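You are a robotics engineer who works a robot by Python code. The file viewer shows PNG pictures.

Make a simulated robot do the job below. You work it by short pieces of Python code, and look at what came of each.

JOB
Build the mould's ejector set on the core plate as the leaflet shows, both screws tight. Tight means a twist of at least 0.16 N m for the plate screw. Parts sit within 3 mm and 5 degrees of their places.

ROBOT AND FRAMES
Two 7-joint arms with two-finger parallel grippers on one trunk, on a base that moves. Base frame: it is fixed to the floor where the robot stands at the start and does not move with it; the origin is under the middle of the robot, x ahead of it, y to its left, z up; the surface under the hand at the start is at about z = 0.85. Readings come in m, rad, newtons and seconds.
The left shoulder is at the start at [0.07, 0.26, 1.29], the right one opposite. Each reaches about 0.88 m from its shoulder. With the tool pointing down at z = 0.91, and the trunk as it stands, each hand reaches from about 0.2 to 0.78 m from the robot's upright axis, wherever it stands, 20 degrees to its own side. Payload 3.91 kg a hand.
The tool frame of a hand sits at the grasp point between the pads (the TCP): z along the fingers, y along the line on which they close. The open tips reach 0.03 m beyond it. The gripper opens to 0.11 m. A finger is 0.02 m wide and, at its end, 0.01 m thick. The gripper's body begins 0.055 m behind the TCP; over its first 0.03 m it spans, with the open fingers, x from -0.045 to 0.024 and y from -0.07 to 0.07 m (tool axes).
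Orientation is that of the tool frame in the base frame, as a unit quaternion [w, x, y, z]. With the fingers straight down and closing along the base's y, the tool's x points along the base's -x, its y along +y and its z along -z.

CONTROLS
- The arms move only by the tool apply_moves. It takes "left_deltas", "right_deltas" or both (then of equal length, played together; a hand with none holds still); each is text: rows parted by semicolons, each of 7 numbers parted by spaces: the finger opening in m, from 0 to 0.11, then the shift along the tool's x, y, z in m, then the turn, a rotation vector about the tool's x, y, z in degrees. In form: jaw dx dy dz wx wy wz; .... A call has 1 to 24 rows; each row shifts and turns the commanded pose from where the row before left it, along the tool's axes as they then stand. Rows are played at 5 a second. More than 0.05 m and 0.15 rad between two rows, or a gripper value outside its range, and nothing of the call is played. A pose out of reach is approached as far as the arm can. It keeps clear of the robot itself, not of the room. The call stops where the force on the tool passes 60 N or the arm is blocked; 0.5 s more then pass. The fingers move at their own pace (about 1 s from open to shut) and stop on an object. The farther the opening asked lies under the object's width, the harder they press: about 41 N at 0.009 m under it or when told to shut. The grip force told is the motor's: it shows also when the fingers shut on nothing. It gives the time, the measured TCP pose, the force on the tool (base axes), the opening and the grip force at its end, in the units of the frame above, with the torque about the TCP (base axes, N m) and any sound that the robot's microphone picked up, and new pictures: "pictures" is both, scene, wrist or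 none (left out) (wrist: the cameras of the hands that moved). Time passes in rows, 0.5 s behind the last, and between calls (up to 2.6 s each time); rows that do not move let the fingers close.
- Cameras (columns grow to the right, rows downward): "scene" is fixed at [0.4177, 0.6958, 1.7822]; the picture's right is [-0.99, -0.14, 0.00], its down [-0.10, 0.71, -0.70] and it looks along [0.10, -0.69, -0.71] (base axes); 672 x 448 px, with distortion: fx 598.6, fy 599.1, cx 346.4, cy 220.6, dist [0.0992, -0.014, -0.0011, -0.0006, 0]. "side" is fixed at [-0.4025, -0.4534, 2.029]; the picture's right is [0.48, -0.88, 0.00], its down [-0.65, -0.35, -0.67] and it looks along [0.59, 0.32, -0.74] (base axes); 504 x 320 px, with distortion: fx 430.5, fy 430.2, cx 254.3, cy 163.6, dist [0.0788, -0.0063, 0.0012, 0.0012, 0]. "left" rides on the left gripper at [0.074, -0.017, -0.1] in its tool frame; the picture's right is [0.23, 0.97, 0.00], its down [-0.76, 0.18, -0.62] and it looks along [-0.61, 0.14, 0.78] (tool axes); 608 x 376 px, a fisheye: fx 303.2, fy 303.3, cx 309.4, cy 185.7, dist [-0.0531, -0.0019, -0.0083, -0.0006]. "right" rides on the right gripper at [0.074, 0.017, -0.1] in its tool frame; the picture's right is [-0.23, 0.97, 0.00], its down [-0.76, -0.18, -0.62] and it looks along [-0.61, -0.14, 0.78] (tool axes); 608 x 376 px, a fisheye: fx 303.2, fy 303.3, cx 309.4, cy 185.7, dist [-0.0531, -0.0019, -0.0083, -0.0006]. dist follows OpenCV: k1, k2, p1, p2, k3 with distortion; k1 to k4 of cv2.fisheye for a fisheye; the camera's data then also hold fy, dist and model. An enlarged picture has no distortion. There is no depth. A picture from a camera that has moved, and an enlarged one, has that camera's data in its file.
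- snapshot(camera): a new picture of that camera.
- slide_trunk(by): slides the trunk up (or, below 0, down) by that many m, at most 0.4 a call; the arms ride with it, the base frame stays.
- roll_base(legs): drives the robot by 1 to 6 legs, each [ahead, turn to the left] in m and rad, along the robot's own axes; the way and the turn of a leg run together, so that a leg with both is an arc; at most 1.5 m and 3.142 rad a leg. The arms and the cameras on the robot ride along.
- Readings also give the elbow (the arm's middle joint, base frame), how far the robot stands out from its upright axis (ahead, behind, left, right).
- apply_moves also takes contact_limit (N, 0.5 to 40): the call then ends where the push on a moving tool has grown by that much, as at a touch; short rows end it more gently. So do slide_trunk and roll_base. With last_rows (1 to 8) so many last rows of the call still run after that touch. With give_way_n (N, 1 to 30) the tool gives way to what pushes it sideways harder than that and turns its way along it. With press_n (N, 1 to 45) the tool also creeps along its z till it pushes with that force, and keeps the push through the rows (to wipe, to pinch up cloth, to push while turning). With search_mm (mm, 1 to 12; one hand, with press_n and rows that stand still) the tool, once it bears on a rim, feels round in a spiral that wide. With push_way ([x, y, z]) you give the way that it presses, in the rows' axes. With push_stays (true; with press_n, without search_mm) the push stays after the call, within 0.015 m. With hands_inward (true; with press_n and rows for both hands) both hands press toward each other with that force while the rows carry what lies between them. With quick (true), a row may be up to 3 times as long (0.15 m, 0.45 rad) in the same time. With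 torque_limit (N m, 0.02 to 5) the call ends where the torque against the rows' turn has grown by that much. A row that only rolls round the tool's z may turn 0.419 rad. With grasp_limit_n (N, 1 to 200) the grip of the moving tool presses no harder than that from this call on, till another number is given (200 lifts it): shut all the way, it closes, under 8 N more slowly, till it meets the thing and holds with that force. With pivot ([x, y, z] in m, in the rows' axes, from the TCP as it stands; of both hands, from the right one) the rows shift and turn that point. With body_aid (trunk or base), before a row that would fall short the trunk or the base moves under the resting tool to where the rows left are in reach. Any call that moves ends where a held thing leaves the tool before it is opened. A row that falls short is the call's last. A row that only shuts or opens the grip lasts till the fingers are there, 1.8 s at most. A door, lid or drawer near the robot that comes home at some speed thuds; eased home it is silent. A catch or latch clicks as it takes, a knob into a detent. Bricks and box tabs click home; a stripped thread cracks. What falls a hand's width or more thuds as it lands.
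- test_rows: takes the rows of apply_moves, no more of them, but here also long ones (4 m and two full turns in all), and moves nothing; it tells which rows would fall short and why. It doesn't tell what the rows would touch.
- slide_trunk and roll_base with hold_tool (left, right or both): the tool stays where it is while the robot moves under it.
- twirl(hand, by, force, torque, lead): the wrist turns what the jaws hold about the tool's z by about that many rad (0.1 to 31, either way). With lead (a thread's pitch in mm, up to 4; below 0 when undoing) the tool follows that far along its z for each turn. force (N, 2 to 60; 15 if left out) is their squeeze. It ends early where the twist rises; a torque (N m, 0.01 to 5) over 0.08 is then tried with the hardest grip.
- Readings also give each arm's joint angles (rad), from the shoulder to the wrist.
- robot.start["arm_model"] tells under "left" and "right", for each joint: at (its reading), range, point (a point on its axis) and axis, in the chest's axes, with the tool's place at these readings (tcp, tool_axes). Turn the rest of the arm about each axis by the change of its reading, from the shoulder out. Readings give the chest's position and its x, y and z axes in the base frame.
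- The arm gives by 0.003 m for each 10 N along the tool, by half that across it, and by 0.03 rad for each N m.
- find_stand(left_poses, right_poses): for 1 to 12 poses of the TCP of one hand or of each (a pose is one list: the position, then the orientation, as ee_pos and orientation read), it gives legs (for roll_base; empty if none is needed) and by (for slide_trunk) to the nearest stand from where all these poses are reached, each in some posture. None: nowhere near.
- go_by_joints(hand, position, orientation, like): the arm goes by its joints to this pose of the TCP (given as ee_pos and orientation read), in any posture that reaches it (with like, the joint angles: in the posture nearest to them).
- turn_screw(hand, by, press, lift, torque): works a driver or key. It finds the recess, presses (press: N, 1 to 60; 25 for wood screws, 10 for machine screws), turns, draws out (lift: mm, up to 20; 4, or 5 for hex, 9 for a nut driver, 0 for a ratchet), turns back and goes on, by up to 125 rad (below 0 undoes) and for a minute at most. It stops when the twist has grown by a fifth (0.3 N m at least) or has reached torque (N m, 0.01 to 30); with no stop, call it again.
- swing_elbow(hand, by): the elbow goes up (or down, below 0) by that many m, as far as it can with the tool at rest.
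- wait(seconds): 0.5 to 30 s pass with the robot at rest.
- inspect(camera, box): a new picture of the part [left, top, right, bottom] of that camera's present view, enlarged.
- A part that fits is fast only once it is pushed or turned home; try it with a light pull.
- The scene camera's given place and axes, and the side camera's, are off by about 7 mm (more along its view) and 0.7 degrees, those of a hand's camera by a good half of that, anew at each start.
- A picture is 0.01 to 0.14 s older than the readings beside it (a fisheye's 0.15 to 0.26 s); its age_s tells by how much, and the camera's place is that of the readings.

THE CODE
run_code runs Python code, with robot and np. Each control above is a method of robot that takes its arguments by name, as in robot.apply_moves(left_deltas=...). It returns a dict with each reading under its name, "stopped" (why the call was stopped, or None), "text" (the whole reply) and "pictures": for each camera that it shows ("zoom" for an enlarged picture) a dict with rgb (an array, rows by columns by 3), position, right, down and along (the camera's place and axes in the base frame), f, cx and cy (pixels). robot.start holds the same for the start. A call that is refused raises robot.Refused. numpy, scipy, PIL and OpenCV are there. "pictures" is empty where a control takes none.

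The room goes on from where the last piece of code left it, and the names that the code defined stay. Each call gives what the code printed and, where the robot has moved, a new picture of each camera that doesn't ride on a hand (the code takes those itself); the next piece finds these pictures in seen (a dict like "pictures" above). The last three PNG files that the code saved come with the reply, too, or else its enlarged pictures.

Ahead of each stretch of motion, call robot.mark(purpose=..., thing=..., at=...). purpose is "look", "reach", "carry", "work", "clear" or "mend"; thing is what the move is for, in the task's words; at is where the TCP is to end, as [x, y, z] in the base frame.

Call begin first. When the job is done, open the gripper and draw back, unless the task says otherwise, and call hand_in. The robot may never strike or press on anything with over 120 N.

Request:
begin()

```text
The code runs in /workdir/runs/start0.
time: 0.0
left_ee_pos: [0.3578, 0.5318, 1.1694]
left_orientation: [0.001, 0.0, 1.0, 0.0]
left_force: [1.2, -0.1, 0.1]
left_moment: [-0.01, 0.01, 0.0]
left_opening: 0.1098
left_finger_force: 0.1
left_joint angles: [-0.112, 2.173, 0.0, 2.063, -1.154, 0.459, 2.196]
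left_elbow: [0.1251, 0.5712, 1.4958]
right_ee_pos: [0.6007, -0.2488, 1.1601]
right_orientation: [0.0, 0.001, 1.0, 0.0]
right_force: [0.2, 0.5, 0.1]
right_moment: [-0.02, 0.03, -0.01]
right_opening: 0.11
right_finger_force: 0.0
right_joint angles: [2.007, 0.41, -1.958, 1.358, -1.459, 0.431, 2.464]
right_elbow: [0.4026, -0.3879, 1.4321]
trunk travel left (down, up): [-0.8, 0.14]
robot x, y, heading: [0.0004, 0.0012, 0.0]
stands out: [0.654, 0.284, 0.654, 0.466]
chest position: [-0.0001, -0.0009, 1.2896]
chest axes: [[1.0, 0.0, -0.0002], [0.0, 1.0, -0.0001], [0.0002, 0.0001, 1.0]]
at 0 s; pictures: scene, side
```

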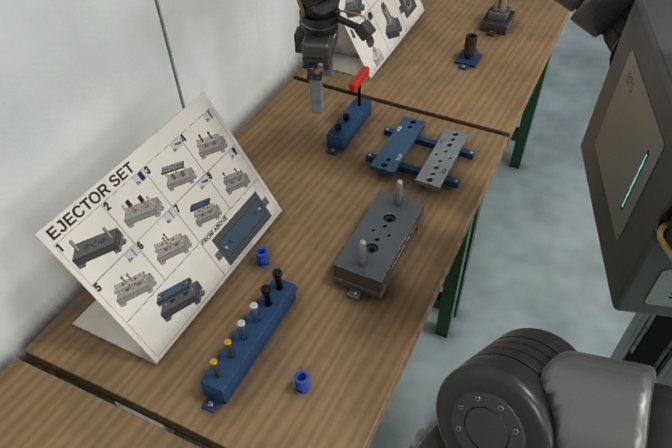

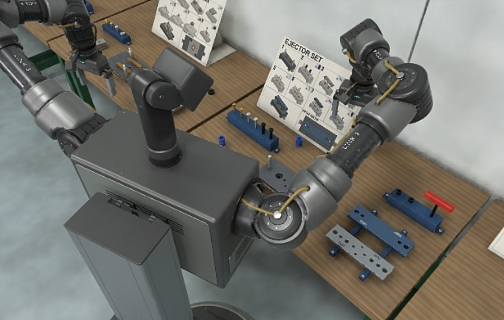

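```python
from PIL import Image
import os
print(robot.start.keys())
def save(p,name):
    Image.fromarray(np.asarray(p['rgb']).astype(np.uint8)).save(name)
def insp(cam,box,name=None):
    r=robot.inspect(camera=cam,box=box)
    p=r['pictures']['zoom']
    if name: save(p,name)
    return p
p=insp('scene',[25,80,295,370],'leaf.png'); print(p['rgb'].shape, {k:v for k,v in p.items() if k!='rgb'})
p=insp('side',[250,30,370,160],'leaf2.png')
p=insp('scene',[310,50,490,310],'parts.png')
```

```text
dict_keys(['stopped', 'text', 'time', 'left_ee_pos', 'left_orientation', 'left_force', 'left_moment', 'left_opening', 'left_finger_force', 'left_joint angles', 'left_elbow', 'right_ee_pos', 'right_orientation', 'right_force', 'right_moment', 'right_opening', 'right_finger_force', 'right_joint angles', 'right_elbow', 'trunk travel left (down, up)', 'robot x, y, heading', 'stands out', 'chest position', 'chest axes', 'pictures', 'arm_model'])
(448, 672, 3) {'position': array([0.4177, 0.6958, 1.7822]), 'right': array([-0.9894, -0.145 ,  0.    ]), 'down': array([-0.1035,  0.7062, -0.7004]), 'along': array([ 0.1016, -0.693 , -0.7137]), 'f': 931.4, 'cx': 528.7, 'cy': 216.9, 'age_s': 0.068}
at 0 s; pictures: leaf.png, leaf2.png, parts.png
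```

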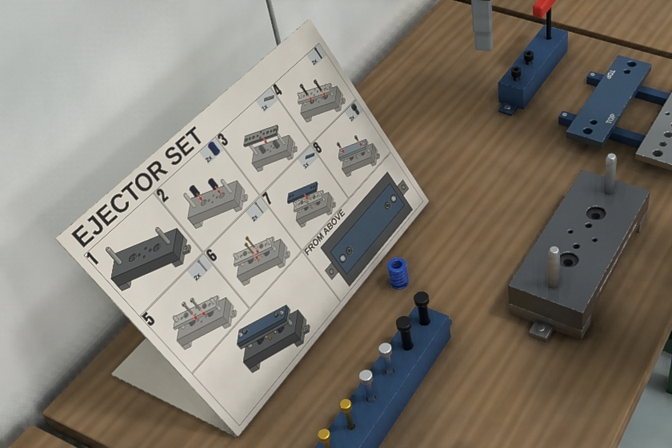

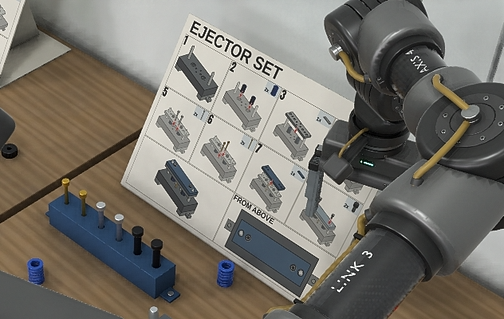

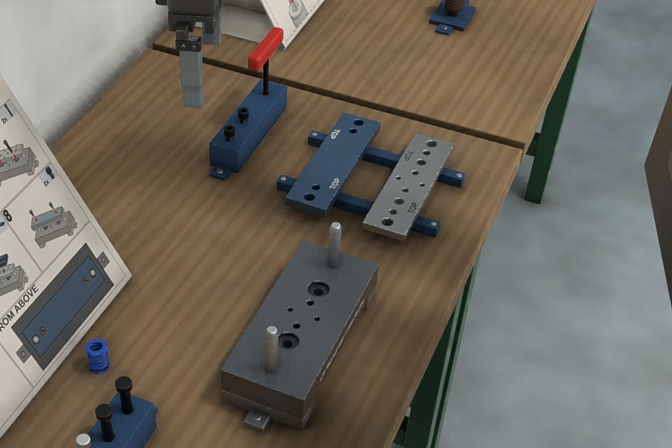

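```python
p=insp('scene',[50,180,170,290],'a.png')
p=insp('scene',[140,110,260,220],'b.png')
p=insp('scene',[100,220,220,330],'c.png')
```

```text
at 0 s; pictures: a.png, b.png, c.png
```

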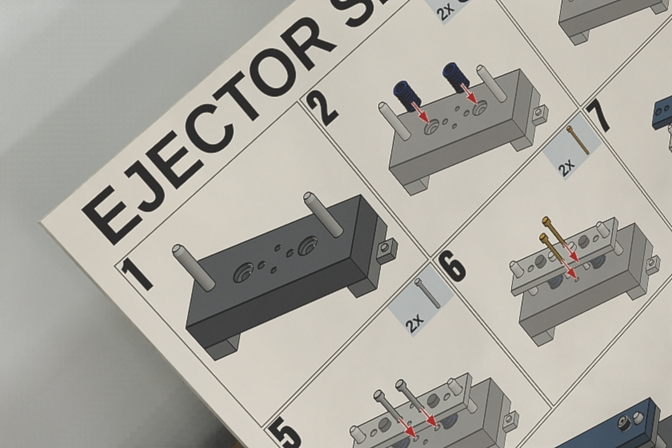

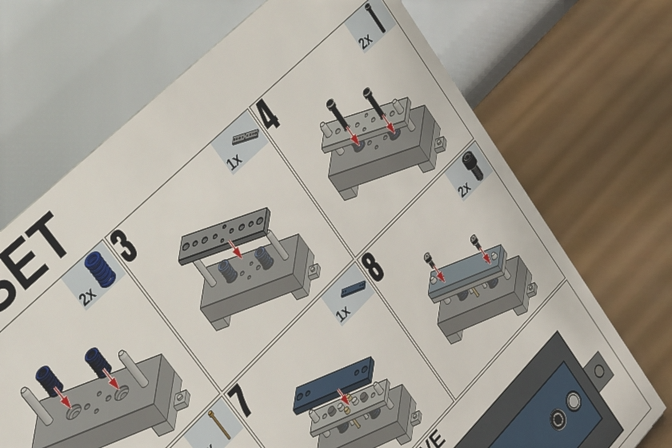

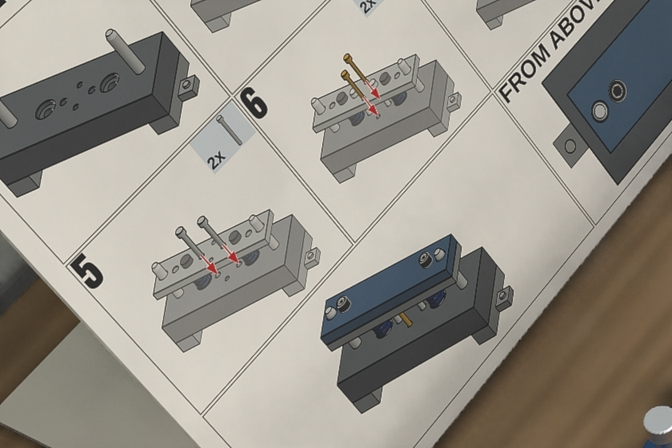

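```python
p=insp('scene',[325,170,435,305],'a.png')
p=insp('scene',[360,105,480,200],'b.png')
p=insp('scene',[195,240,325,420],'c.png')
```

```text
at 0 s; pictures: a.png, b.png, c.png
```

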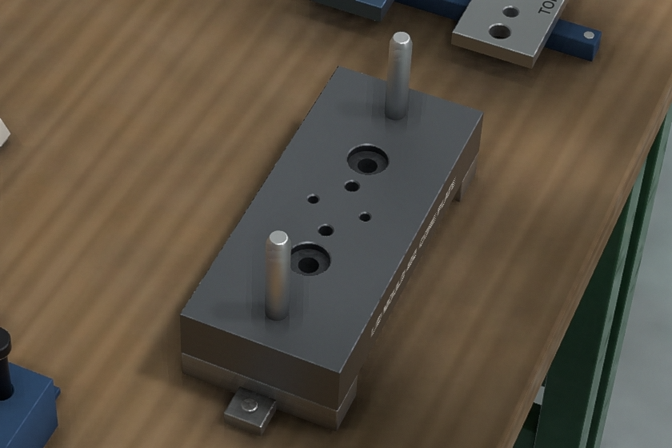

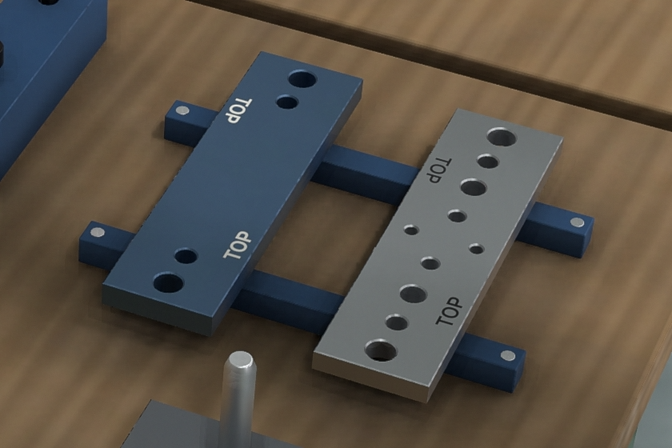

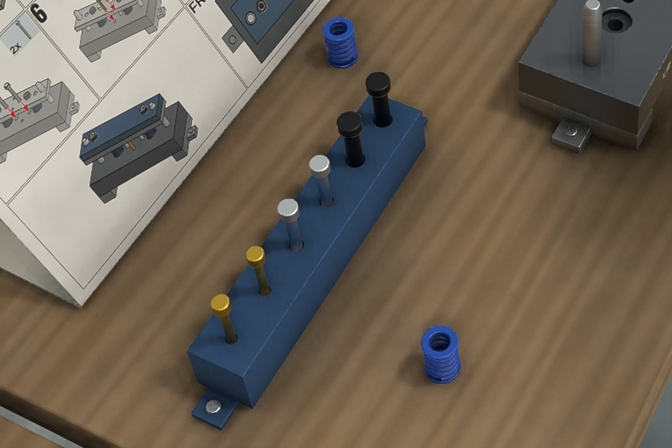

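```python
r=robot.snapshot(camera='right'); pr0=r['pictures']['right']; save(pr0,'a.png'); print({k:v for k,v in pr0.items() if k!='rgb'})
r=robot.snapshot(camera='left'); pl0=r['pictures']['left']; save(pl0,'b.png'); print({k:v for k,v in pl0.items() if k!='rgb'})
p=insp('side',[315,180,465,300],'c.png')
print(robot.start['arm_model'])
```

```text
{'position': array([ 0.526 , -0.2314,  1.2578]), 'right': array([ 2.278e-01,  9.737e-01, -2.000e-04]), 'down': array([ 0.7613, -0.178 ,  0.6235]), 'along': array([ 0.607 , -0.1422, -0.7819]), 'f': 303.2, 'cx': 309.4, 'cy': 185.7, 'fy': 303.3, 'dist': array([-0.0531, -0.0019, -0.0083, -0.0006]), 'model': 'fisheye', 'age_s': 0.238}
{'position': array([0.2831, 0.5155, 1.2677]), 'right': array([-2.253e-01,  9.743e-01,  7.000e-04]), 'down': array([0.7624, 0.176 , 0.6227]), 'along': array([ 0.6066,  0.1408, -0.7824]), 'f': 303.2, 'cx': 309.4, 'cy': 185.7, 'fy': 303.3, 'dist': array([-0.0531, -0.0019, -0.0083, -0.0006]), 'model': 'fisheye', 'age_s': 0.184}
{'left': {'at': [-0.11083, 2.17224, -0.00017, 2.0635, -1.15314, 0.4592, 2.19597], 'range': [[-1.15192, 2.96706], [-0.40143, 2.56563], [-2.56563, 2.56563], [0.03491, 2.51327], [-1.46608, 1.46608], [-2.00713, 2.00713], [-3.00197, 3.00197]], 'point': [[0.0698, 0.1876, 0.0001], [0.0698, 0.26, 0.0001], [0.0769, 0.3536, 0.064], [0.1243, 0.5719, 0.2095], [0.3369, 0.504, 0.1389], [0.357, 0.5319, 0.0694], [0.3571, 0.5319, 0.0144]], 'axis': [[0.0, -1.0, -0.0001], [0.9939, 0.0, -0.1105], [-0.0625, -0.8244, -0.5625], [-0.0914, 0.566, -0.8193], [-0.5252, -0.7264, -0.4432], [-0.8104, 0.5859, 0.0], [-0.0001, -0.0001, 1.0]], 'slides': [False, False, False, False, False, False, False], 'tcp': [0.3571, 0.5319, -0.1206], 'tool_axes': [[-1.0, 0.0007, -0.0001], [0.0007, 1.0, 0.0001], [0.0001, 0.0001,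 -1.0]]}, 'right': {'at': [2.00643, 0.4105, -1.95826, 1.35734, -1.45997, 0.43092, 2.46371], 'range': [[-1.15192, 2.96706], [-0.40143, 2.56563], [-2.56563, 2.56563], [0.03491, 2.51327], [-1.46608, 1.46608], [-2.00713, 2.00713], [-3.00197, 3.00197]], 'point': [[0.0698, -0.188, 0.0001], [0.0698, -0.2603, 0.0001], [0.1642, -0.3056, 0.044], [0.3997, -0.385, 0.1407], [0.5746, -0.2298, 0.1304], [0.5998, -0.2501, 0.06], [0.5999, -0.25, 0.005]], 'axis': [[0.0, -1.0, -0.0001], [0.4222, 0.0001, -0.9065], [0.8312, -0.3991, 0.3871], [-0.2542, 0.3464, 0.903], [0.7076, -0.5699, 0.4178], [0.6272, 0.7789, 0.0003], [0.0002, 0.0002, -1.0]], 'slides': [False, False, False, False, False, False, False], 'tcp': [0.5999, -0.25, -0.13], 'tool_axes': [[-1.0, 0.0, -0.0002], [0.0, 1.0, 0.0002], [0.0002, 0.0002, -1.0]]}}
at 0 s; pictures: a.png, b.png, c.png
```

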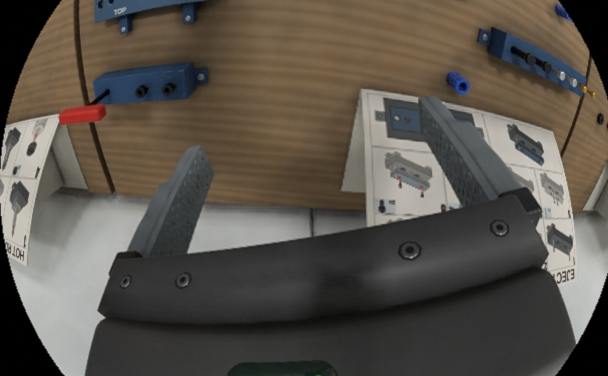

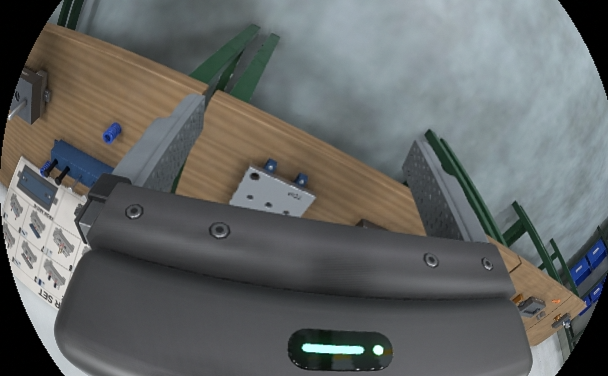

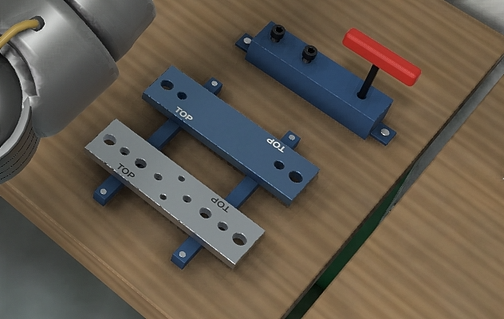

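```python
import cv2
from scipy.spatial.transform import Rotation as Rot
np.set_printoptions(precision=4,suppress=True,linewidth=160)
def Rcam(p): return np.array([p['right'],p['down'],p['along']],float).T
def ray(p,uv):
    uv=np.array(uv,float).reshape(-1,1,2)
    K=np.array([[p['f'],0,p['cx']],[0,p.get('fy',p['f']),p['cy']],[0,0,1]],float)
    if p.get('model')=='fisheye': n=cv2.fisheye.undistortPoints(uv,K,np.array(p['dist'],float))
    elif p.get('dist') is not None: n=cv2.undistortPoints(uv,K,np.array(p['dist'],float))
    else: n=cv2.undistortPoints(uv,K,None)
    n=n.reshape(-1,2); d=np.c_[n,np.ones(len(n))]@Rcam(p).T
    return d/np.linalg.norm(d,axis=1)[:,None]
def proj(p,X):
    X=np.array(X,float).reshape(-1,3); c=(X-p['position'])@Rcam(p)
    K=np.array([[p['f'],0,p['cx']],[0,p.get('fy',p['f']),p['cy']],[0,0,1]],float)
    if p.get('model')=='fisheye':
        r=np.hypot(c[:,0],c[:,1]); th=np.arctan2(r,c[:,2]); k=p['dist']
        td=th*(1+k[0]*th**2+k[1]*th**4+k[2]*th**6+k[3]*th**8)
        s=td/np.maximum(r,1e-12)
        return np.c_[K[0,0]*c[:,0]*s+K[0,2],K[1,1]*c[:,1]*s+K[1,2]]
    d=p.get('dist'); 
    return cv2.projectPoints(c,np.zeros(3),np.zeros(3),K,None if d is None else np.array(d,float))[0].reshape(-1,2)
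def onz(p,uv,z):
    d=ray(p,uv); t=(z-p['position'][2])/d[:,2]; return p['position']+d*t[:,None]
def tri(obs):
    A=np.zeros((3,3));b=np.zeros(3)
    for p,uv in obs:
        d=ray(p,uv)[0]; M=np.eye(3)-np.outer(d,d); A+=M; b+=M@p['position']
    X=np.linalg.solve(A,b)
    res=[np.linalg.norm(np.cross(X-p['position'],ray(p,uv)[0])) for p,uv in obs]
    return X,np.array(res)
S0=robot.start['pictures']['scene']; D0=robot.start['pictures']['side']
print({k:v for k,v in S0.items() if k!='rgb'})
zs_core=insp('scene',[325,170,435,305]); zs_pl=insp('scene',[360,105,480,200]); zs_pin=insp('scene',[195,240,325,420])
zd_pl=insp('side',[315,180,465,300]); zd_pin=insp('side',[210,95,320,190],'a.png'); zs_key=insp('scene',[310,60,400,160],'b.png')
zd_key=insp('side',[380,180,455,240],'c.png')
for n,a,b in [('grey h1',(380,350),(109,139)),('grey h9',(501,136),(239,239)),('blue h1',(168,283),(167,85)),('blue h4',(302,78),(296,177)),
  ('rail1',(97,232),(214,83)),('rail2',(182,110),(291,137)),('rail3',(508,356),(103,192)),('rail4',(577,223),(182,254))]:
    print(n,*tri([(zs_pl,a),(zd_pl,b)]))
```

```text
{'position': array([0.4177, 0.6958, 1.7822]), 'right': array([-0.9894, -0.145 ,  0.    ]), 'down': array([-0.1035,  0.7062, -0.7004]), 'along': array([ 0.1016, -0.693 , -0.7137]), 'f': 598.6, 'cx': 346.4, 'cy': 220.6, 'fy': 599.1, 'dist': array([ 0.0992, -0.014 , -0.0011, -0.0006,  0.    ]), 'model': 'radial', 'age_s': 0.068}
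grey h1 [ 0.3773 -0.3178  0.8926] [0.0043 0.0043]
grey h9 [ 0.3241 -0.4901  0.8932] [0.0048 0.0048]
blue h1 [ 0.4815 -0.3508  0.894 ] [0.0034 0.0034]
blue h4 [ 0.4287 -0.523   0.8951] [0.0039 0.0039]
rail1 [ 0.5214 -0.3992  0.8816] [0.0034 0.0034]
rail2 [ 0.489  -0.5037  0.8823] [0.0038 0.0038]
rail3 [ 0.3161 -0.3367  0.8799] [0.0046 0.0046]
rail4 [ 0.2841 -0.4411  0.8809] [0.0044 0.0044]
at 0 s; pictures: a.png, b.png, c.png
```

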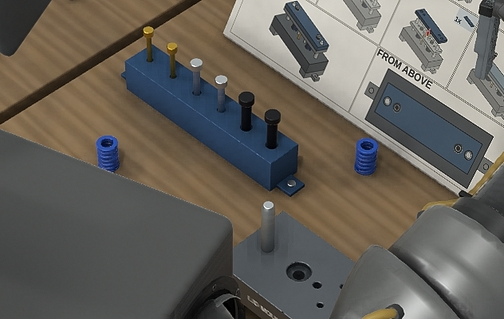

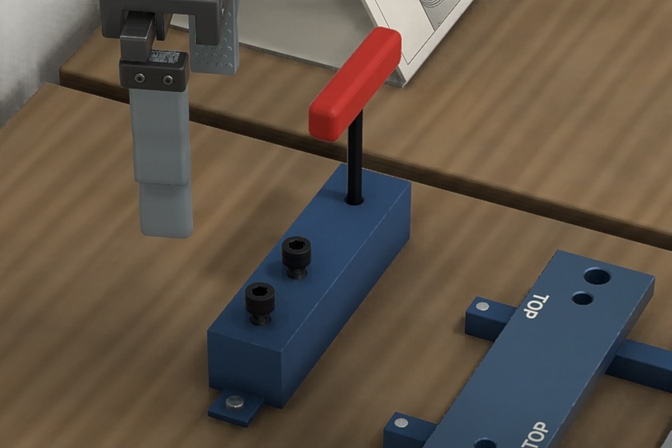

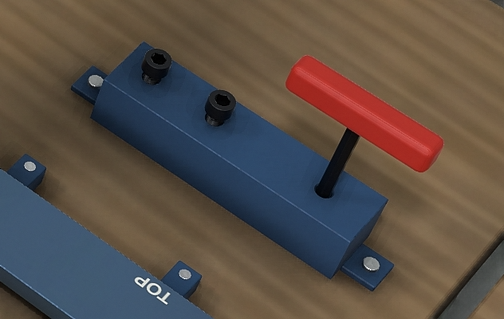

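```python
zr1=insp('right',[50,0,230,130],'a.png'); print({k:v for k,v in zr1.items() if k!='rgb'}, zr1['rgb'].shape)
zr2=insp('right',[430,0,608,120],'b.png'); print({k:v for k,v in zr2.items() if k!='rgb'})
zl1=insp('left',[0,50,150,200],'c.png'); print({k:v for k,v in zl1.items() if k!='rgb'})
```

```text
{'position': array([ 0.526 , -0.2314,  1.2578]), 'right': array([ 0.2278,  0.9737, -0.0002]), 'down': array([ 0.7613, -0.178 ,  0.6235]), 'along': array([ 0.607 , -0.1422, -0.7819]), 'f': 311.3, 'cx': 667.3, 'cy': 667.3, 'age_s': 0.238} (608, 608, 3)
{'position': array([ 0.526 , -0.2314,  1.2578]), 'right': array([ 0.2278,  0.9737, -0.0002]), 'down': array([ 0.7613, -0.178 ,  0.6235]), 'along': array([ 0.607 , -0.1422, -0.7819]), 'f': 318.5, 'cx': -75.3, 'cy': 683.0, 'age_s': 0.238}
{'position': array([0.2831, 0.5155, 1.2677]), 'right': array([-0.2253,  0.9743,  0.0007]), 'down': array([0.7624, 0.176 , 0.6227]), 'along': array([ 0.6066,  0.1408, -0.7824]), 'f': 271.5, 'cx': 582.0, 'cy': 582.0, 'age_s': 0.184}
at 0 s; pictures: a.png, b.png, c.png
```

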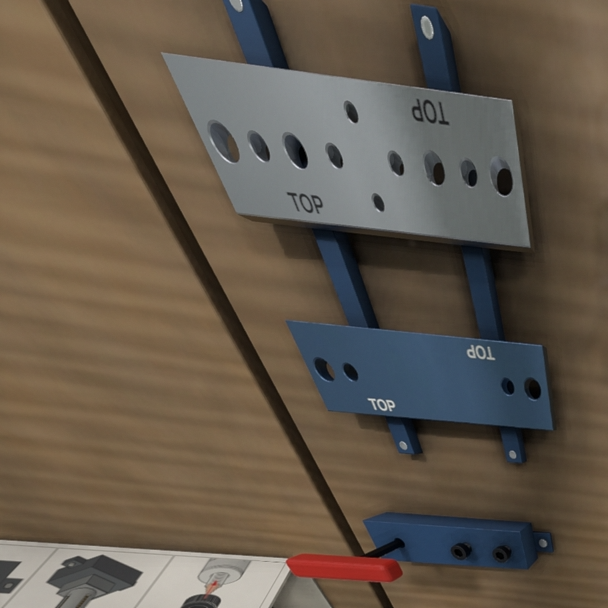

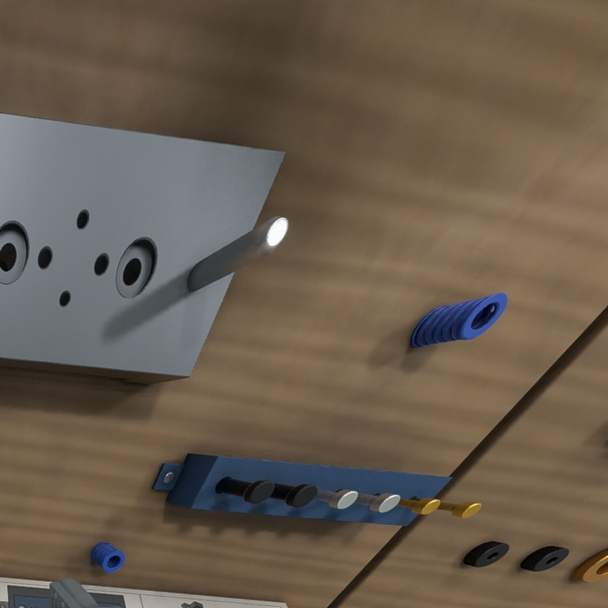

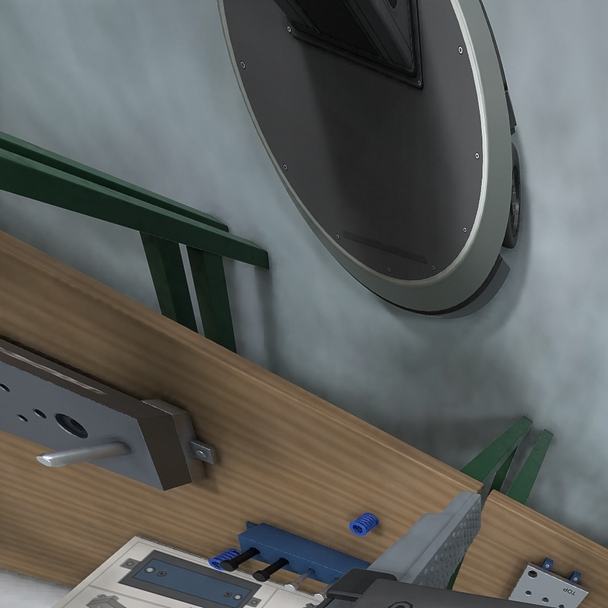

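```python
pts={
'gpinL':[(zs_core,(278,238)),(zd_pin,(268,205)),(zr2,(277,232)),(zl1,(44,461))],
'spr1':[(zs_pin,(339,27)),(zd_pin,(366,146)),(zr2,(114,560))],
'spr2':[(zs_pin,(440,339)),(zd_pin,(107,143)),(zr2,(485,316))],
'blk1':[(zs_pin,(378,80)),(zd_pin,(272,114)),(zr2,(260,491))],
'blk2':[(zs_pin,(349,120)),(zd_pin,(246,97)),(zr2,(304,495))],
'sil1':[(zs_pin,(319,162)),(zd_pin,(221,79)),(zr2,(346,498))],
'sil2':[(zs_pin,(288,206)),(zd_pin,(196,62)),(zr2,(387,502))],
'brs1':[(zs_pin,(255,253)),(zd_pin,(172,46)),(zr2,(428,506))],
'brs2':[(zs_pin,(220,301)),(zd_pin,(148,30)),(zr2,(468,509))],
'scr1':[(zs_key,(260,292)),(zd_key,(157,59)),(zr1,(501,554))],
'scr2':[(zs_key,(296,246)),(zd_key,(221,100)),(zr1,(460,551))],
'keyhole':[(zs_key,(354,200)),(zd_key,(324,191)),(zr1,(399,544))],
'cbL':[(zs_core,(309,258)),(zd_pin,(298,270)),(zr2,(137,267))],
}
for k,v in pts.items(): print(k,*tri(v))
def look(cam,p0,X,half,name=None):
    uv=proj(p0,X)[0]
    H,W=p0['rgb'].shape[:2]
    asp=W/H if cam in('scene','side') else 1
    box=[uv[0]-half*asp,uv[1]-half,uv[0]+half*asp,uv[1]+half]
    box=[int(round(max(0,box[0]))),int(round(max(0,box[1]))),int(round(min(W,box[2]))),int(round(min(H,box[3])))]
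    return insp(cam,box,name)
print(proj(pr0,[[0.44,-0.12,0.91],[0.35,-0.4,0.89]]))
zr3=insp('right',[300,0,440,40],'a.png'); print({k:v for k,v in zr3.items() if k!='rgb'})
```

```text
gpinL [ 0.4916 -0.0279  0.9721] [0.0107 0.0046 0.0031 0.0118]
spr1 [ 0.6896 -0.0519  0.9001] [0.0061 0.0022 0.0063]
spr2 [0.5602 0.203  0.8962] [0.0051 0.0052 0.0049]
blk1 [0.6347 0.0371 0.9515] [0.0052 0.0047 0.007 ]
blk2 [0.6466 0.0751 0.9507] [0.0055 0.0045 0.0067]
sil1 [0.6584 0.1128 0.9502] [0.0054 0.0052 0.0077]
sil2 [0.6702 0.1507 0.9496] [0.0052 0.0058 0.008 ]
brs1 [0.6822 0.1887 0.9486] [0.005  0.0058 0.0078]
brs2 [0.6938 0.2265 0.948 ] [0.0056 0.0064 0.0084]
scr1 [ 0.6002 -0.4399  0.9223] [0.0071 0.0038 0.0093]
scr2 [ 0.5877 -0.4829  0.9215] [0.0076 0.0038 0.0102]
keyhole [ 0.5669 -0.5568  0.9025] [0.0071 0.0024 0.0084]
cbL [ 0.4775 -0.0733  0.9203] [0.004  0.0036 0.0021]
[[389.3074 -85.8303]
 [150.9068 -73.1015]]
{'position': array([ 0.526 , -0.2314,  1.2578]), 'right': array([ 0.2278,  0.9737, -0.0002]), 'down': array([ 0.7613, -0.178 ,  0.6235]), 'along': array([ 0.607 , -0.1422, -0.7819]), 'f': 1011.8, 'cx': 37.1, 'cy': 976.9, 'age_s': 0.238}
at 0 s; pictures: a.png
```

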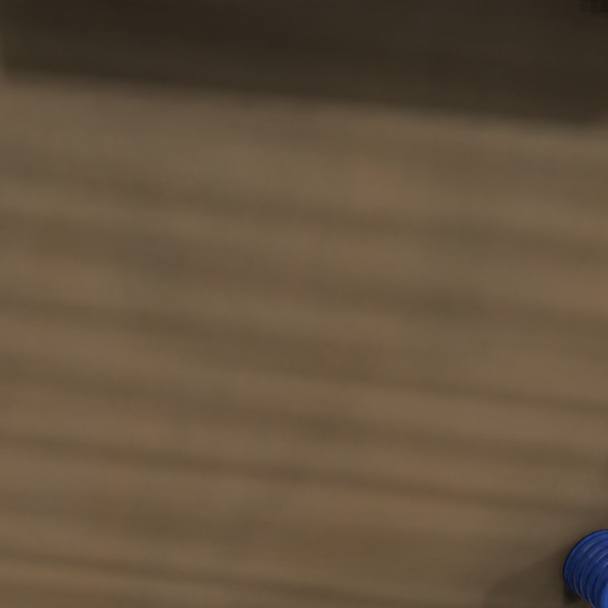

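```python
def pose(r,h):
    q=r[h+'_orientation']; return np.array(r[h+'_ee_pos'],float), Rot.from_quat([q[1],q[2],q[3],q[0]]).as_matrix()
PR,RR=pose(robot.start,'right'); PL,RL=pose(robot.start,'left')
from PIL import ImageDraw
def draw(p,X,name,col=(255,0,0),lines=None,r=3):
    im=Image.fromarray(np.asarray(p['rgb']).astype(np.uint8)); d=ImageDraw.Draw(im)
    for u,v in proj(p,X):
        d.line([u-r,v,u+r,v],fill=col); d.line([u,v-r,u,v+r],fill=col)
    im.save(name); return im
tips=np.array([[sx*0.01,sy*(0.055+t),0.03] for sy in(-1,1) for sx in(-1,1) for t in (0,0.01)])
zfa=insp('right',[150,130,230,210]); zfb=insp('right',[405,80,485,160])
draw(zfa,PR+tips@RR.T,'a.png'); draw(zfb,PR+tips@RR.T,'b.png')
print(proj(zfa,PR+tips@RR.T),proj(zfb,PR+tips@RR.T))
zfs=insp('scene',[290,50,350,120]); draw(zfs,PR+tips@RR.T,'c.png'); print(proj(zfs,PR+tips@RR.T))
```

```text
[[ 520.3534  386.8153]
 [ 415.7035  406.9149]
 [ 417.567   197.577 ]
 [ 305.4473  221.0656]
 [1804.9097  140.0965]
 [1935.353   115.0429]
 [1806.7845  -93.4589]
 [1949.2114 -123.2968]] [[-1021.8767   690.7742]
 [-1112.0688   708.097 ]
 [-1110.4628   527.6797]
 [-1207.0928   547.9234]
 [   85.2145   478.1404]
 [  197.6367   456.5479]
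 [   86.8303   276.8513]
 [  209.5805   251.1356]]
[[355.2337 209.1272]
 [360.9525 191.1252]
 [420.4906 214.5178]
 [425.8371 196.4529]
 [287.5786 422.0941]
 [280.961  442.9252]
 [357.2319 428.2574]
 [351.0435 449.1668]]
at 0 s; pictures: a.png, b.png, c.png
```

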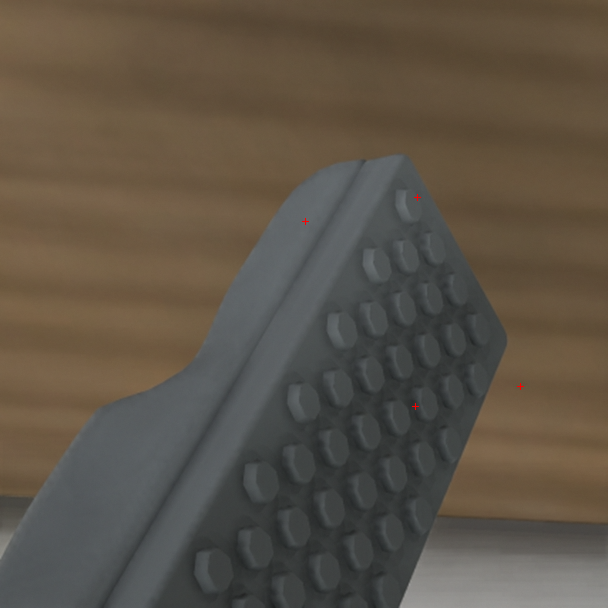

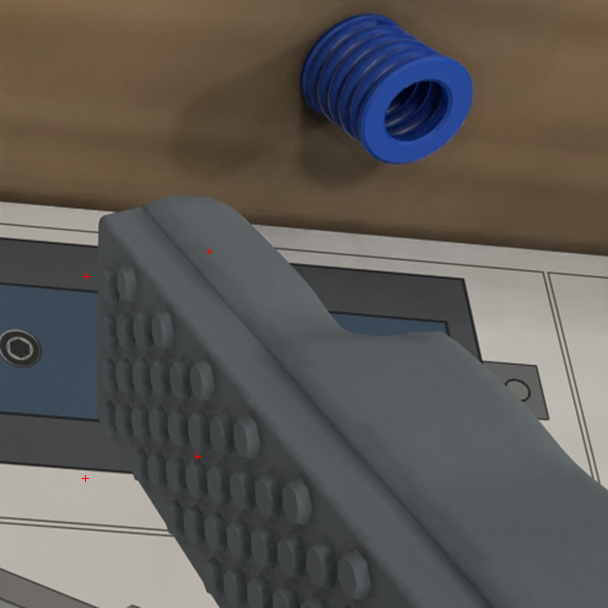

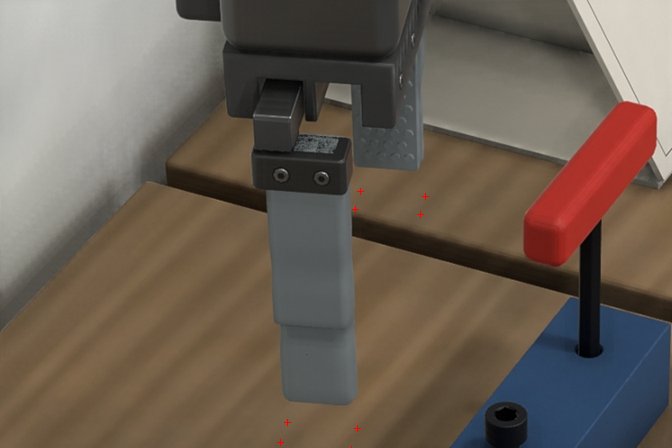

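```python
zla=insp('left',[160,75,240,155]); zlb=insp('left',[385,115,465,195])
draw(zla,PL+tips@RL.T,'a.png'); draw(zlb,PL+tips@RL.T,'b.png')
print(proj(zla,PL+tips@RL.T),proj(zlb,PL+tips@RL.T))
print(proj(D0,PL+tips@RL.T), proj(D0,PR+tips@RR.T))
zfd=insp('side',[60,45,140,105]); draw(zfd,PL+tips@RL.T,'c.png'); print(proj(zfd,PL+tips@RL.T))
```

```text
[[ 337.7968  508.2719]
 [ 213.4951  484.4471]
 [ 335.2071  285.2877]
 [ 199.5536  256.9286]
 [1562.3513  742.9816]
 [1662.1513  762.1102]
 [1659.0005  562.034 ]
 [1765.8909  584.3801]] [[-1175.2399   241.3016]
 [-1304.7534   216.4778]
 [-1177.9382     8.968 ]
 [-1319.2794   -20.5802]
 [  100.6584   485.8524]
 [  204.6428   505.783 ]
 [  201.3599   297.3179]
 [  312.7321   320.6009]]
[[116.1042  92.6446]
 [118.5363  93.5899]
 [111.9424  96.0683]
 [114.388   97.029 ]
 [ 89.9234  82.4645]
 [ 87.5933  81.5581]
 [ 85.6179  85.7254]
 [ 83.2753  84.8048]] [[370.679  128.3661]
 [373.9098 129.4441]
 [368.5047 132.3797]
 [371.7578 133.4784]
 [336.3313 116.8664]
 [333.3113 115.8517]
 [333.9298 120.6642]
 [330.8904 119.631 ]]
[[333.711  251.5341]
 [346.3817 256.4418]
 [311.8725 269.7605]
 [324.5999 274.7516]
 [198.044  198.986 ]
 [186.0382 194.3357]
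 [175.6287 216.3325]
 [163.5746 211.6055]]
at 0 s; pictures: a.png, b.png, c.png
```

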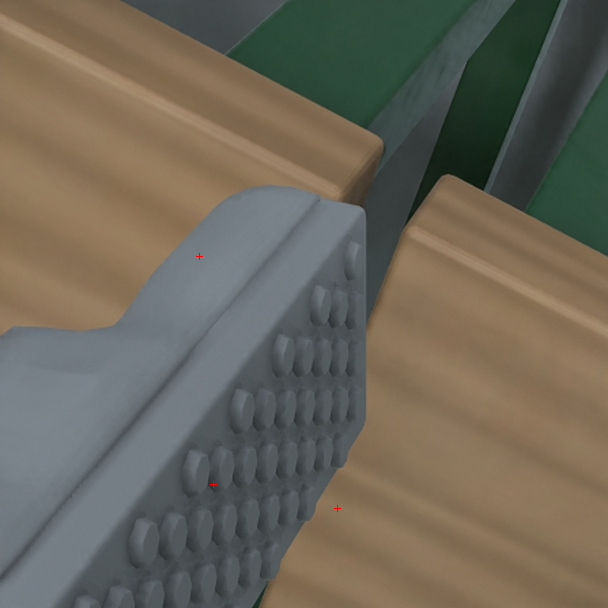

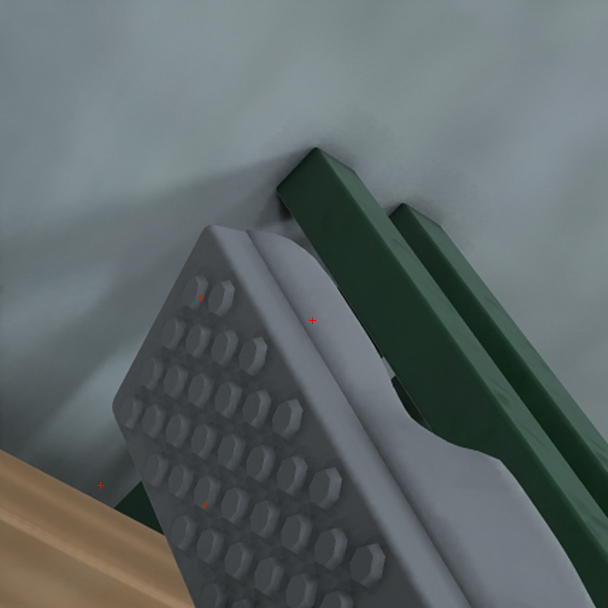

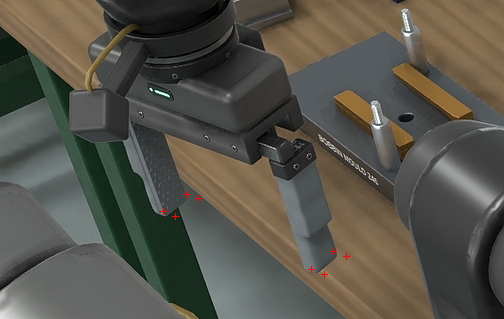

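```python
from scipy.optimize import least_squares
from scipy.ndimage import map_coordinates, gaussian_filter
P={}; PRI={}   # params, priors (mean,sigma)
def addp(n,v,s=None):
    v=np.atleast_1d(np.array(v,float)); P[n]=v.copy()
    PRI[n]=(v.copy(),np.ones(len(v))*(1.0 if s is None else s))
for c,(st,sr) in dict(scene=(0.006,0.010),side=(0.006,0.010),left=(0.003,0.006),right=(0.003,0.006)).items():
    addp('cam_'+c,np.zeros(6),np.array([st,st,st*1.5,sr,sr,sr]))
def tag(p,cam,stop=None):
    p['cam']=cam; p['stop']=stop
    if stop is not None and 'st_'+stop not in P: addp('st_'+stop,np.zeros(6),np.array([0.0006]*3+[0.0012]*3))
    return p
def cor(p,Q=None,usestop=True):
    Q=Q or P; q=dict(p); R=Rcam(p); u,_,vt=np.linalg.svd(R); R=u@vt
    c=Q['cam_'+p['cam']].copy()
    if usestop and p.get('stop'): c=c+Q['st_'+p['stop']]
    R2=R@cv2.Rodrigues(c[3:])[0]
    q['position']=np.array(p['position'])+R@c[:3]; q['right'],q['down'],q['along']=R2.T
    return q
def pproj(p,X):
    c=(np.atleast_2d(X)-p['position'])@Rcam(p)
    return np.c_[c[:,0]/c[:,2]*p['f']+p['cx'],c[:,1]/c[:,2]*p['f']+p['cy']]
addp('core',[0.465,-0.115,0.915,np.radians(72.8)],[.05,.05,.05,.3])
addp('grey',[0.35,-0.404,0.89,np.radians(72.8)],[.05,.05,.05,.3])
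addp('blue',[0.455,-0.437,0.89,np.radians(72.8)],[.05,.05,.05,.3])
for n,v in dict(a=0.09,s=0.068,b=0.045,c=0.018,d=0.018,hg=0.055,L=0.12,W=0.045,Lp=0.105,Wp=0.03).items(): addp(n,v,0.02)
addp('tipz',0.03,0.001); addp('tipx',0.0095,0.0005); addp('tipy',0.055,0.0005)
def loc(Q,o,u,v,w=0):
    x,y,z,t=Q[o]; return np.array([x+u*np.cos(t)-v*np.sin(t),y+u*np.sin(t)+v*np.cos(t),z+w])
def point(n,Q=None):
    Q=Q or P
    if callable(n): return n(Q)
    if isinstance(n,str): return Q['pt_'+n]
    o,f,sg=n[:3]
    if f in 'asbc': return loc(Q,o,sg*Q[f][0],0)
    if f=='d': return loc(Q,o,0,sg*Q['d'][0])
    if f=='g': return loc(Q,o,sg*Q['a'][0],0,Q['hg'][0])
    if f=='k':
        L,W=(Q['L'][0],Q['W'][0]) if o=='core' else (Q['Lp'][0],Q['Wp'][0])
        return loc(Q,o,sg*L,n[3]*W)
OBS=[]
def ob(p,n,uv,s=1.5):
    if isinstance(n,str) and 'pt_'+n not in P: addp('pt_'+n,onz(p,uv,0.92)[0],0.5)
    OBS.append((p,n,np.array(uv,float),s))
for p in (zs_core,zs_pl,zs_pin,zs_key,zfs,S0): tag(p,'scene')
for p in (zd_pl,zd_pin,zd_key,zfd,D0): tag(p,'side')
for p in (zr1,zr2,zr3,zfa,zfb,pr0): tag(p,'right','r0')
for p in (zl1,zla,zlb,pl0): tag(p,'left','l0')
for k,v in pts.items():
    for p,uv in v: ob(p,{'gpinL':('core','g',1),'cbL':('core','b',1)}.get(k,k),uv)
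# v axis of objects points toward the robot (-x)
for n,uv in [(('core','g',-1),(401,38)),(('core','b',-1),(368,158)),(('core','c',-1),(352,186)),(('core','c',1),(326,230)),(('core','d',1),(365,217)),(('core','d',-1),(313,199)),
   (('core','k',-1,-1),(338,67)),(('core','k',-1,1),(484,114)),(('core','k',1,1),(340,374)),(('core','k',1,-1),(181,315))]: ob(zs_core,n,uv)
for n,uv in [(('core','c',-1),(45,257)),(('core','c',1),(101,264)),(('core','d',1),(83,218)),(('core','d',-1),(65,298)),(('core','k',1,1),(286,152)),(('core','k',1,-1),(190,376))]: ob(zr2,n,uv)
for n,uv in [(('core','c',1),(317,286)),(('core','d',1),(319,306)),(('core','k',1,-1),(286,211))]: ob(zd_pin,n,uv)
for n,uv in [(('core','b',1),(71,425)),(('core','c',1),(40,413)),(('core','d',-1),(22,418)),(('core','c',-1),(4,387)),(('core','k',1,-1),(164,491)),(('core','k',1,1),(141,400))][:2]+[(('core','k',1,-1),(164,491)),(('core','k',1,1),(141,400))]: ob(zl1,n,uv,2)
ob(zl1,'spr2',(358,527),3)
G=[('a',1),('s',1),('b',1),('c',1),('d',1),('d',-1),('c',-1),('b',-1),('s',-1),('a',-1)]
for p,l in [(zs_pl,[(380,350),(397,322),(413,293),(429,263),(476,248),(411,230),(457,216),(473,187),(487,162),(501,136)]),
            (zd_pl,[(109,139),(124,151),(141,163),(158,177),(163,197),(181,178),(187,199),(205,213),(222,226),(239,239)]),
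            (zr1,[(502,177),(469,173),(434,168),(396,163),(351,111),(378,202),(334,155),(295,150),(259,146),(224,141)])]:
    for g,uv in zip(G,l): ob(p,('grey',)+g,uv,1)
B=[('a',1),('s',1),('s',-1),('a',-1)]
for p,l in [(zs_pl,[(168,283),(185,256),(287,102),(302,78)]),(zd_pl,[(167,85),(182,96),(279,165),(296,177)]),(zr1,[(533,388),(508,386),(351,371),(324,369)])]:
    for g,uv in zip(B,l): ob(p,('blue',)+g,uv,1)
for n,uv in [(('grey','k',1,1),(513,100)),(('grey','k',1,-1),(530,247)),(('grey','k',-1,1),(161,52)),(('grey','k',-1,-1),(237,214)),(('blue','k',1,1),(545,345)),(('blue','k',1,-1),(554,430)),(('blue','k',-1,1),(286,320)),(('blue','k',-1,-1),(329,410))]: ob(zr1,n,uv)
for n,a,b,c in [('rail1',(97,232),(214,83),(513,454)),('rail2',(182,110),(291,137),(403,445)),('rail3',(508,356),(103,192),(427,27))]:
    ob(zs_pl,n,a,1);ob(zd_pl,n,b,1);ob(zr1,n,c,1)
def tipf(Pp,Rr,sx,sy,t=0): return lambda Q: Pp+Rr@np.array([sx*Q['tipx'][0],sy*(Q['tipy'][0]+t),Q['tipz'][0]])
for p in (zfa,zfb,zla,zlb): p['stop']=None
ob(zfa,tipf(PR,RR,-1,-1),(508,341),4); ob(zfa,tipf(PR,RR,1,-1),(406,153),4); ob(zfb,tipf(PR,RR,-1,1),(100,425),4); ob(zfb,tipf(PR,RR,1,1),(100,215),4)
ob(zla,tipf(PL,RL,-1,-1),(366,420),4); ob(zla,tipf(PL,RL,1,-1),(365,207),4); ob(zlb,tipf(PL,RL,-1,1),(111,408),4); ob(zlb,tipf(PL,RL,1,1),(209,224),4)
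ob(zfs,tipf(PR,RR,1,-1),(418,171),4); ob(zfs,tipf(PR,RR,0,1,0.008),(319,403),5)
ob(zfd,tipf(PL,RL,1,1),(166,216),3); ob(zfd,tipf(PL,RL,1,-1,0.008),(316,274),4)
def solve(free=None,obs=None,verbose=True,thr=3):
    obs=OBS if obs is None else obs
    names=[n for n in P if free is None or n in free]; idx={};k=0
    for n in names: idx[n]=slice(k,k+len(P[n])); k+=len(P[n])
    x0=np.concatenate([P[n] for n in names])
    pics={}
    for o in obs: pics.setdefault(id(o[0]),(o[0],[]))[1].append(o)
    def un(x):
        Q=dict(P)
        for n in names: Q[n]=x[idx[n]]
        return Q
    def f(x):
        Q=un(x); r=[]
        for p,l in pics.values():
            q=cor(p,Q); X=np.array([point(o[1],Q) for o in l])
            r.append(((pproj(q,X)-np.array([o[2] for o in l]))/np.array([o[3] for o in l])[:,None]).ravel())
        r+= [(Q[n]-PRI[n][0])/PRI[n][1] for n in names]
        return np.concatenate(r)
    s=least_squares(f,x0,loss='soft_l1',f_scale=2.0,x_scale=0.001,max_nfev=40)
    Q=un(s.x)
    for n in names: P[n]=Q[n].copy()
    cov=np.linalg.inv(s.jac.T@s.jac); SD={n:np.sqrt(np.diag(cov)[idx[n]]) for n in names}
    if verbose:
        for p,l in pics.values():
            e=pproj(cor(p),np.array([point(o[1]) for o in l]))-np.array([o[2] for o in l])
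            for o,ee in zip(l,e):
                if np.linalg.norm(ee)>thr*o[3]: print('  resid',p['cam'],p.get('stop'),o[1] if not callable(o[1]) else 'fn',o[2],ee)
        print('cost',s.cost,'n',len(obs))
    return SD
import time; t=time.time(); SD=solve(); print(time.time()-t)
for n in P: print(n,P[n],SD[n])
```

```text
resid left l0 ('core', 'k', 1, 1) [141. 400.] [-4.1527 17.4809]
cost 47.81884741074413 n 135
10.746139526367188
cam_scene [-0.0005  0.0011 -0.0109 -0.0126 -0.0003  0.0053] [0.0031 0.0031 0.0033 0.0025 0.0027 0.0028]
cam_side [ 0.001  -0.0018  0.0113 -0.0035 -0.0013  0.0081] [0.0043 0.0046 0.0032 0.0033 0.0029 0.0018]
cam_left [-0.0015  0.0064 -0.0031 -0.0031  0.0002 -0.0039] [0.0005 0.001  0.0014 0.0049 0.0027 0.0021]
cam_right [-0.0005  0.0032  0.002  -0.0043  0.0018  0.0074] [0.0005 0.0008 0.0013 0.0036 0.0026 0.0021]
core [ 0.4669 -0.1099  0.904   1.265 ] [0.0009 0.0009 0.0018 0.0034]
grey [ 0.3504 -0.3982  0.8769  1.2654] [0.0011 0.0013 0.002  0.0028]
blue [ 0.4553 -0.4312  0.8784  1.2666] [0.0011 0.0014 0.002  0.0031]
a [0.0903] [0.0004]
s [0.068] [0.0003]
b [0.045] [0.0003]
c [0.02] [0.0003]
d [0.0171] [0.0002]
hg [0.0646] [0.0007]
L [0.1148] [0.0006]
W [0.05] [0.0004]
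Lp [0.1039] [0.0006]
Wp [0.0288] [0.0003]
tipz [0.0305] [0.001]
tipx [0.0097] [0.0002]
tipy [0.0555] [0.0004]
st_r0 [-0.0002  0.0004 -0.0003 -0.0003 -0.      0.0002] [0.0006 0.0006 0.0006 0.0012 0.0012 0.0012]
st_l0 [-0.0001  0.      0.     -0.     -0.      0.    ] [0.0006 0.0006 0.0006 0.0012 0.0012 0.0012]
pt_spr1 [ 0.6978 -0.0462  0.8847] [0.0016 0.0013 0.0024]
pt_spr2 [0.5661 0.2128 0.8852] [0.0015 0.0014 0.0022]
pt_blk1 [0.6413 0.044  0.9389] [0.0014 0.0012 0.0021]
pt_blk2 [0.6534 0.0824 0.939 ] [0.0015 0.0012 0.002 ]
pt_sil1 [0.6654 0.1205 0.939 ] [0.0015 0.0012 0.0021]
pt_sil2 [0.6775 0.1584 0.9386] [0.0016 0.0013 0.0021]
pt_brs1 [0.6897 0.1968 0.9381] [0.0017 0.0013 0.0021]
pt_brs2 [0.7018 0.2347 0.938 ] [0.0018 0.0014 0.0021]
pt_scr1 [ 0.6038 -0.4408  0.9068] [0.0013 0.0017 0.0022]
pt_scr2 [ 0.5906 -0.4837  0.9067] [0.0013 0.0018 0.0022]
pt_keyhole [ 0.5683 -0.5563  0.8881] [0.0014 0.002  0.0023]
pt_rail1 [ 0.5223 -0.3944  0.8649] [0.0012 0.0016 0.0022]
pt_rail2 [ 0.4893 -0.4991  0.8654] [0.0012 0.0019 0.0023]
pt_rail3 [ 0.3158 -0.3302  0.8645] [0.0012 0.0013 0.0021]
at 0 s; pictures: none, as the robot has not moved
```

```python
def Rdown(phi):
    # fingers down, tool x along base direction phi (deg)
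    c,s=np.cos(np.radians(phi)),np.sin(np.radians(phi))
    x=np.array([c,s,0]); z=np.array([0,0,-1.]); return np.array([x,np.cross(z,x),z]).T
CMD={'left':[np.array([0.3571,0.5319,1.1694]),Rdown(180)],'right':[np.array([0.6,-0.25,1.16]),Rdown(180)]}
JAW={'left':0.11,'right':0.11}
def rows_from(p0,R0,poses):
    out=[]
    for p,R,j in poses:
        d=R0.T@(p-p0); w=np.degrees(Rot.from_matrix(R0.T@R).as_rotvec())
        out.append('%.4f %.6f %.6f %.6f %.4f %.4f %.4f'%(j,*d,*w)); p0,R0=p,R
    return '; '.join(out)
def test(h,poses):
    r=robot.test_rows(**{h+'_deltas':rows_from(*CMD[h],poses)}); return r['text']
core=P['core']
tgt=lambda x,y,z,phi:(np.array([x,y,z]),Rdown(phi),0.05)
for phi in (72.5,252.5,162.5):
    print('LEFT',phi,test('left',[tgt(0.566,0.213,1.0,phi),tgt(0.566,0.213,0.895,phi),tgt(0.566,0.213,1.03,phi),tgt(0.48,-0.067,1.03,phi),tgt(0.48,-0.067,0.945,phi),tgt(0.48,-0.067,1.08,phi),tgt(0.70,0.235,1.06,phi),tgt(0.70,0.235,0.96,phi),tgt(0.70,0.235,1.06,phi),tgt(0.641,0.044,1.06,phi),tgt(0.641,0.044,0.96,phi),tgt(0.641,0.044,1.06,phi),tgt(0.453,-0.153,1.08,phi),tgt(0.453,-0.153,0.97,phi)]))
for phi in (72.5,252.5,162.5):
    print('RIGHT',phi,test('right',[tgt(0.698,-0.046,1.0,phi),tgt(0.698,-0.046,0.895,phi),tgt(0.698,-0.046,1.03,phi),tgt(0.453,-0.153,1.03,phi),tgt(0.453,-0.153,0.945,phi),tgt(0.453,-0.153,1.03,phi),tgt(0.35,-0.398,1.0,phi),tgt(0.35,-0.398,0.89,phi),tgt(0.35,-0.398,1.03,phi),tgt(0.467,-0.11,1.03,phi),tgt(0.467,-0.11,0.96,phi),tgt(0.467,-0.11,1.03,phi),tgt(0.604,-0.44,1.0,phi),tgt(0.604,-0.44,0.93,phi),tgt(0.568,-0.556,1.08,phi),tgt(0.568,-0.556,0.97,phi)]))
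for n,a,b in [('leaf TL',(36,234),(284,37)),('leaf BL',(157,363),(257,105))]:
    print(n,tri([(cor(S0),a),(cor(D0),b)]))
print(onz(cor(S0),[(282,211)],0.855))
```

```text
LEFT 72.5 left hand would fall short: row 1, 2, 3, 4, 5, 6, 7, 8, 9, 10, 11, 12, 13, 14 (row 1: joint 1, 2 at its end (1 is at the shoulder); short by 0.091 m and 0.419 rad; no clear posture reaches the last pose from here; it does with the tool turned by [-0.227, -0.122, 0.0] rad about the base axes; with body_aid the robot looks for a place from which the rows are in reach)
LEFT 252.5 left hand would fall short: row 1, 2, 3, 4, 5, 6, 7, 8, 9, 10, 11, 12, 13, 14 (row 1: joint 7 at its end (1 is at the shoulder); short by 0.263 m and 0.803 rad; no clear posture reaches the last pose from here; it does with the base 0.1 m ahead and 0.0 to the left and the trunk moved by -0.15; it does with the tool turned by [-0.244, 0.087, 0.0] rad about the base axes; with body_aid the robot looks for a place from which the rows are in reach)
LEFT 162.5 left hand would fall short: row 1, 2, 3, 4, 5, 6, 7, 8, 9, 10, 11, 12, 13, 14 (row 1: joint 1, 2 at its end (1 is at the shoulder); short by 0.092 m and 0.07 rad; no clear posture reaches the last pose from here; it does with the tool turned by [-0.244, 0.087, 0.0] rad about the base axes; with body_aid the robot looks for a place from which the rows are in reach)
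RIGHT 72.5 right hand would fall short: row 1, 2, 3, 4, 5, 6, 7, 8, 9, 10, 11, 12, 13, 14, 15, 16 (row 1: joint 5, 7 at its end (1 is at the shoulder); short by 0.192 m and 1.292 rad; another posture of the arm reaches the last pose; with body_aid the robot looks for a place from which the rows are in reach)
RIGHT 252.5 right hand would fall short: row 1, 2, 3 (row 1: joint 3 at its end (1 is at the shoulder); short by 0.032 m and 0.14 rad; another posture of the arm reaches the last pose; with body_aid the robot looks for a place from which the rows are in reach)
RIGHT 162.5 right hand would fall short: row 1, 2, 3, 4, 5, 6, 7, 8, 9, 10, 11, 12, 13 (row 1: joint 3 at its end (1 is at the shoulder); short by 0.029 m and 0.035 rad; another posture of the arm reaches the last pose; with body_aid the robot looks for a place from which the rows are in reach)
leaf TL (array([0.9669, 0.1554, 1.1092]), array([0.003, 0.003]))
leaf BL (array([0.8275, 0.2023, 0.8513]), array([0.001, 0.001]))
[[ 0.6909 -0.1895  0.855 ]]
at 0 s; pictures: scene, side
```

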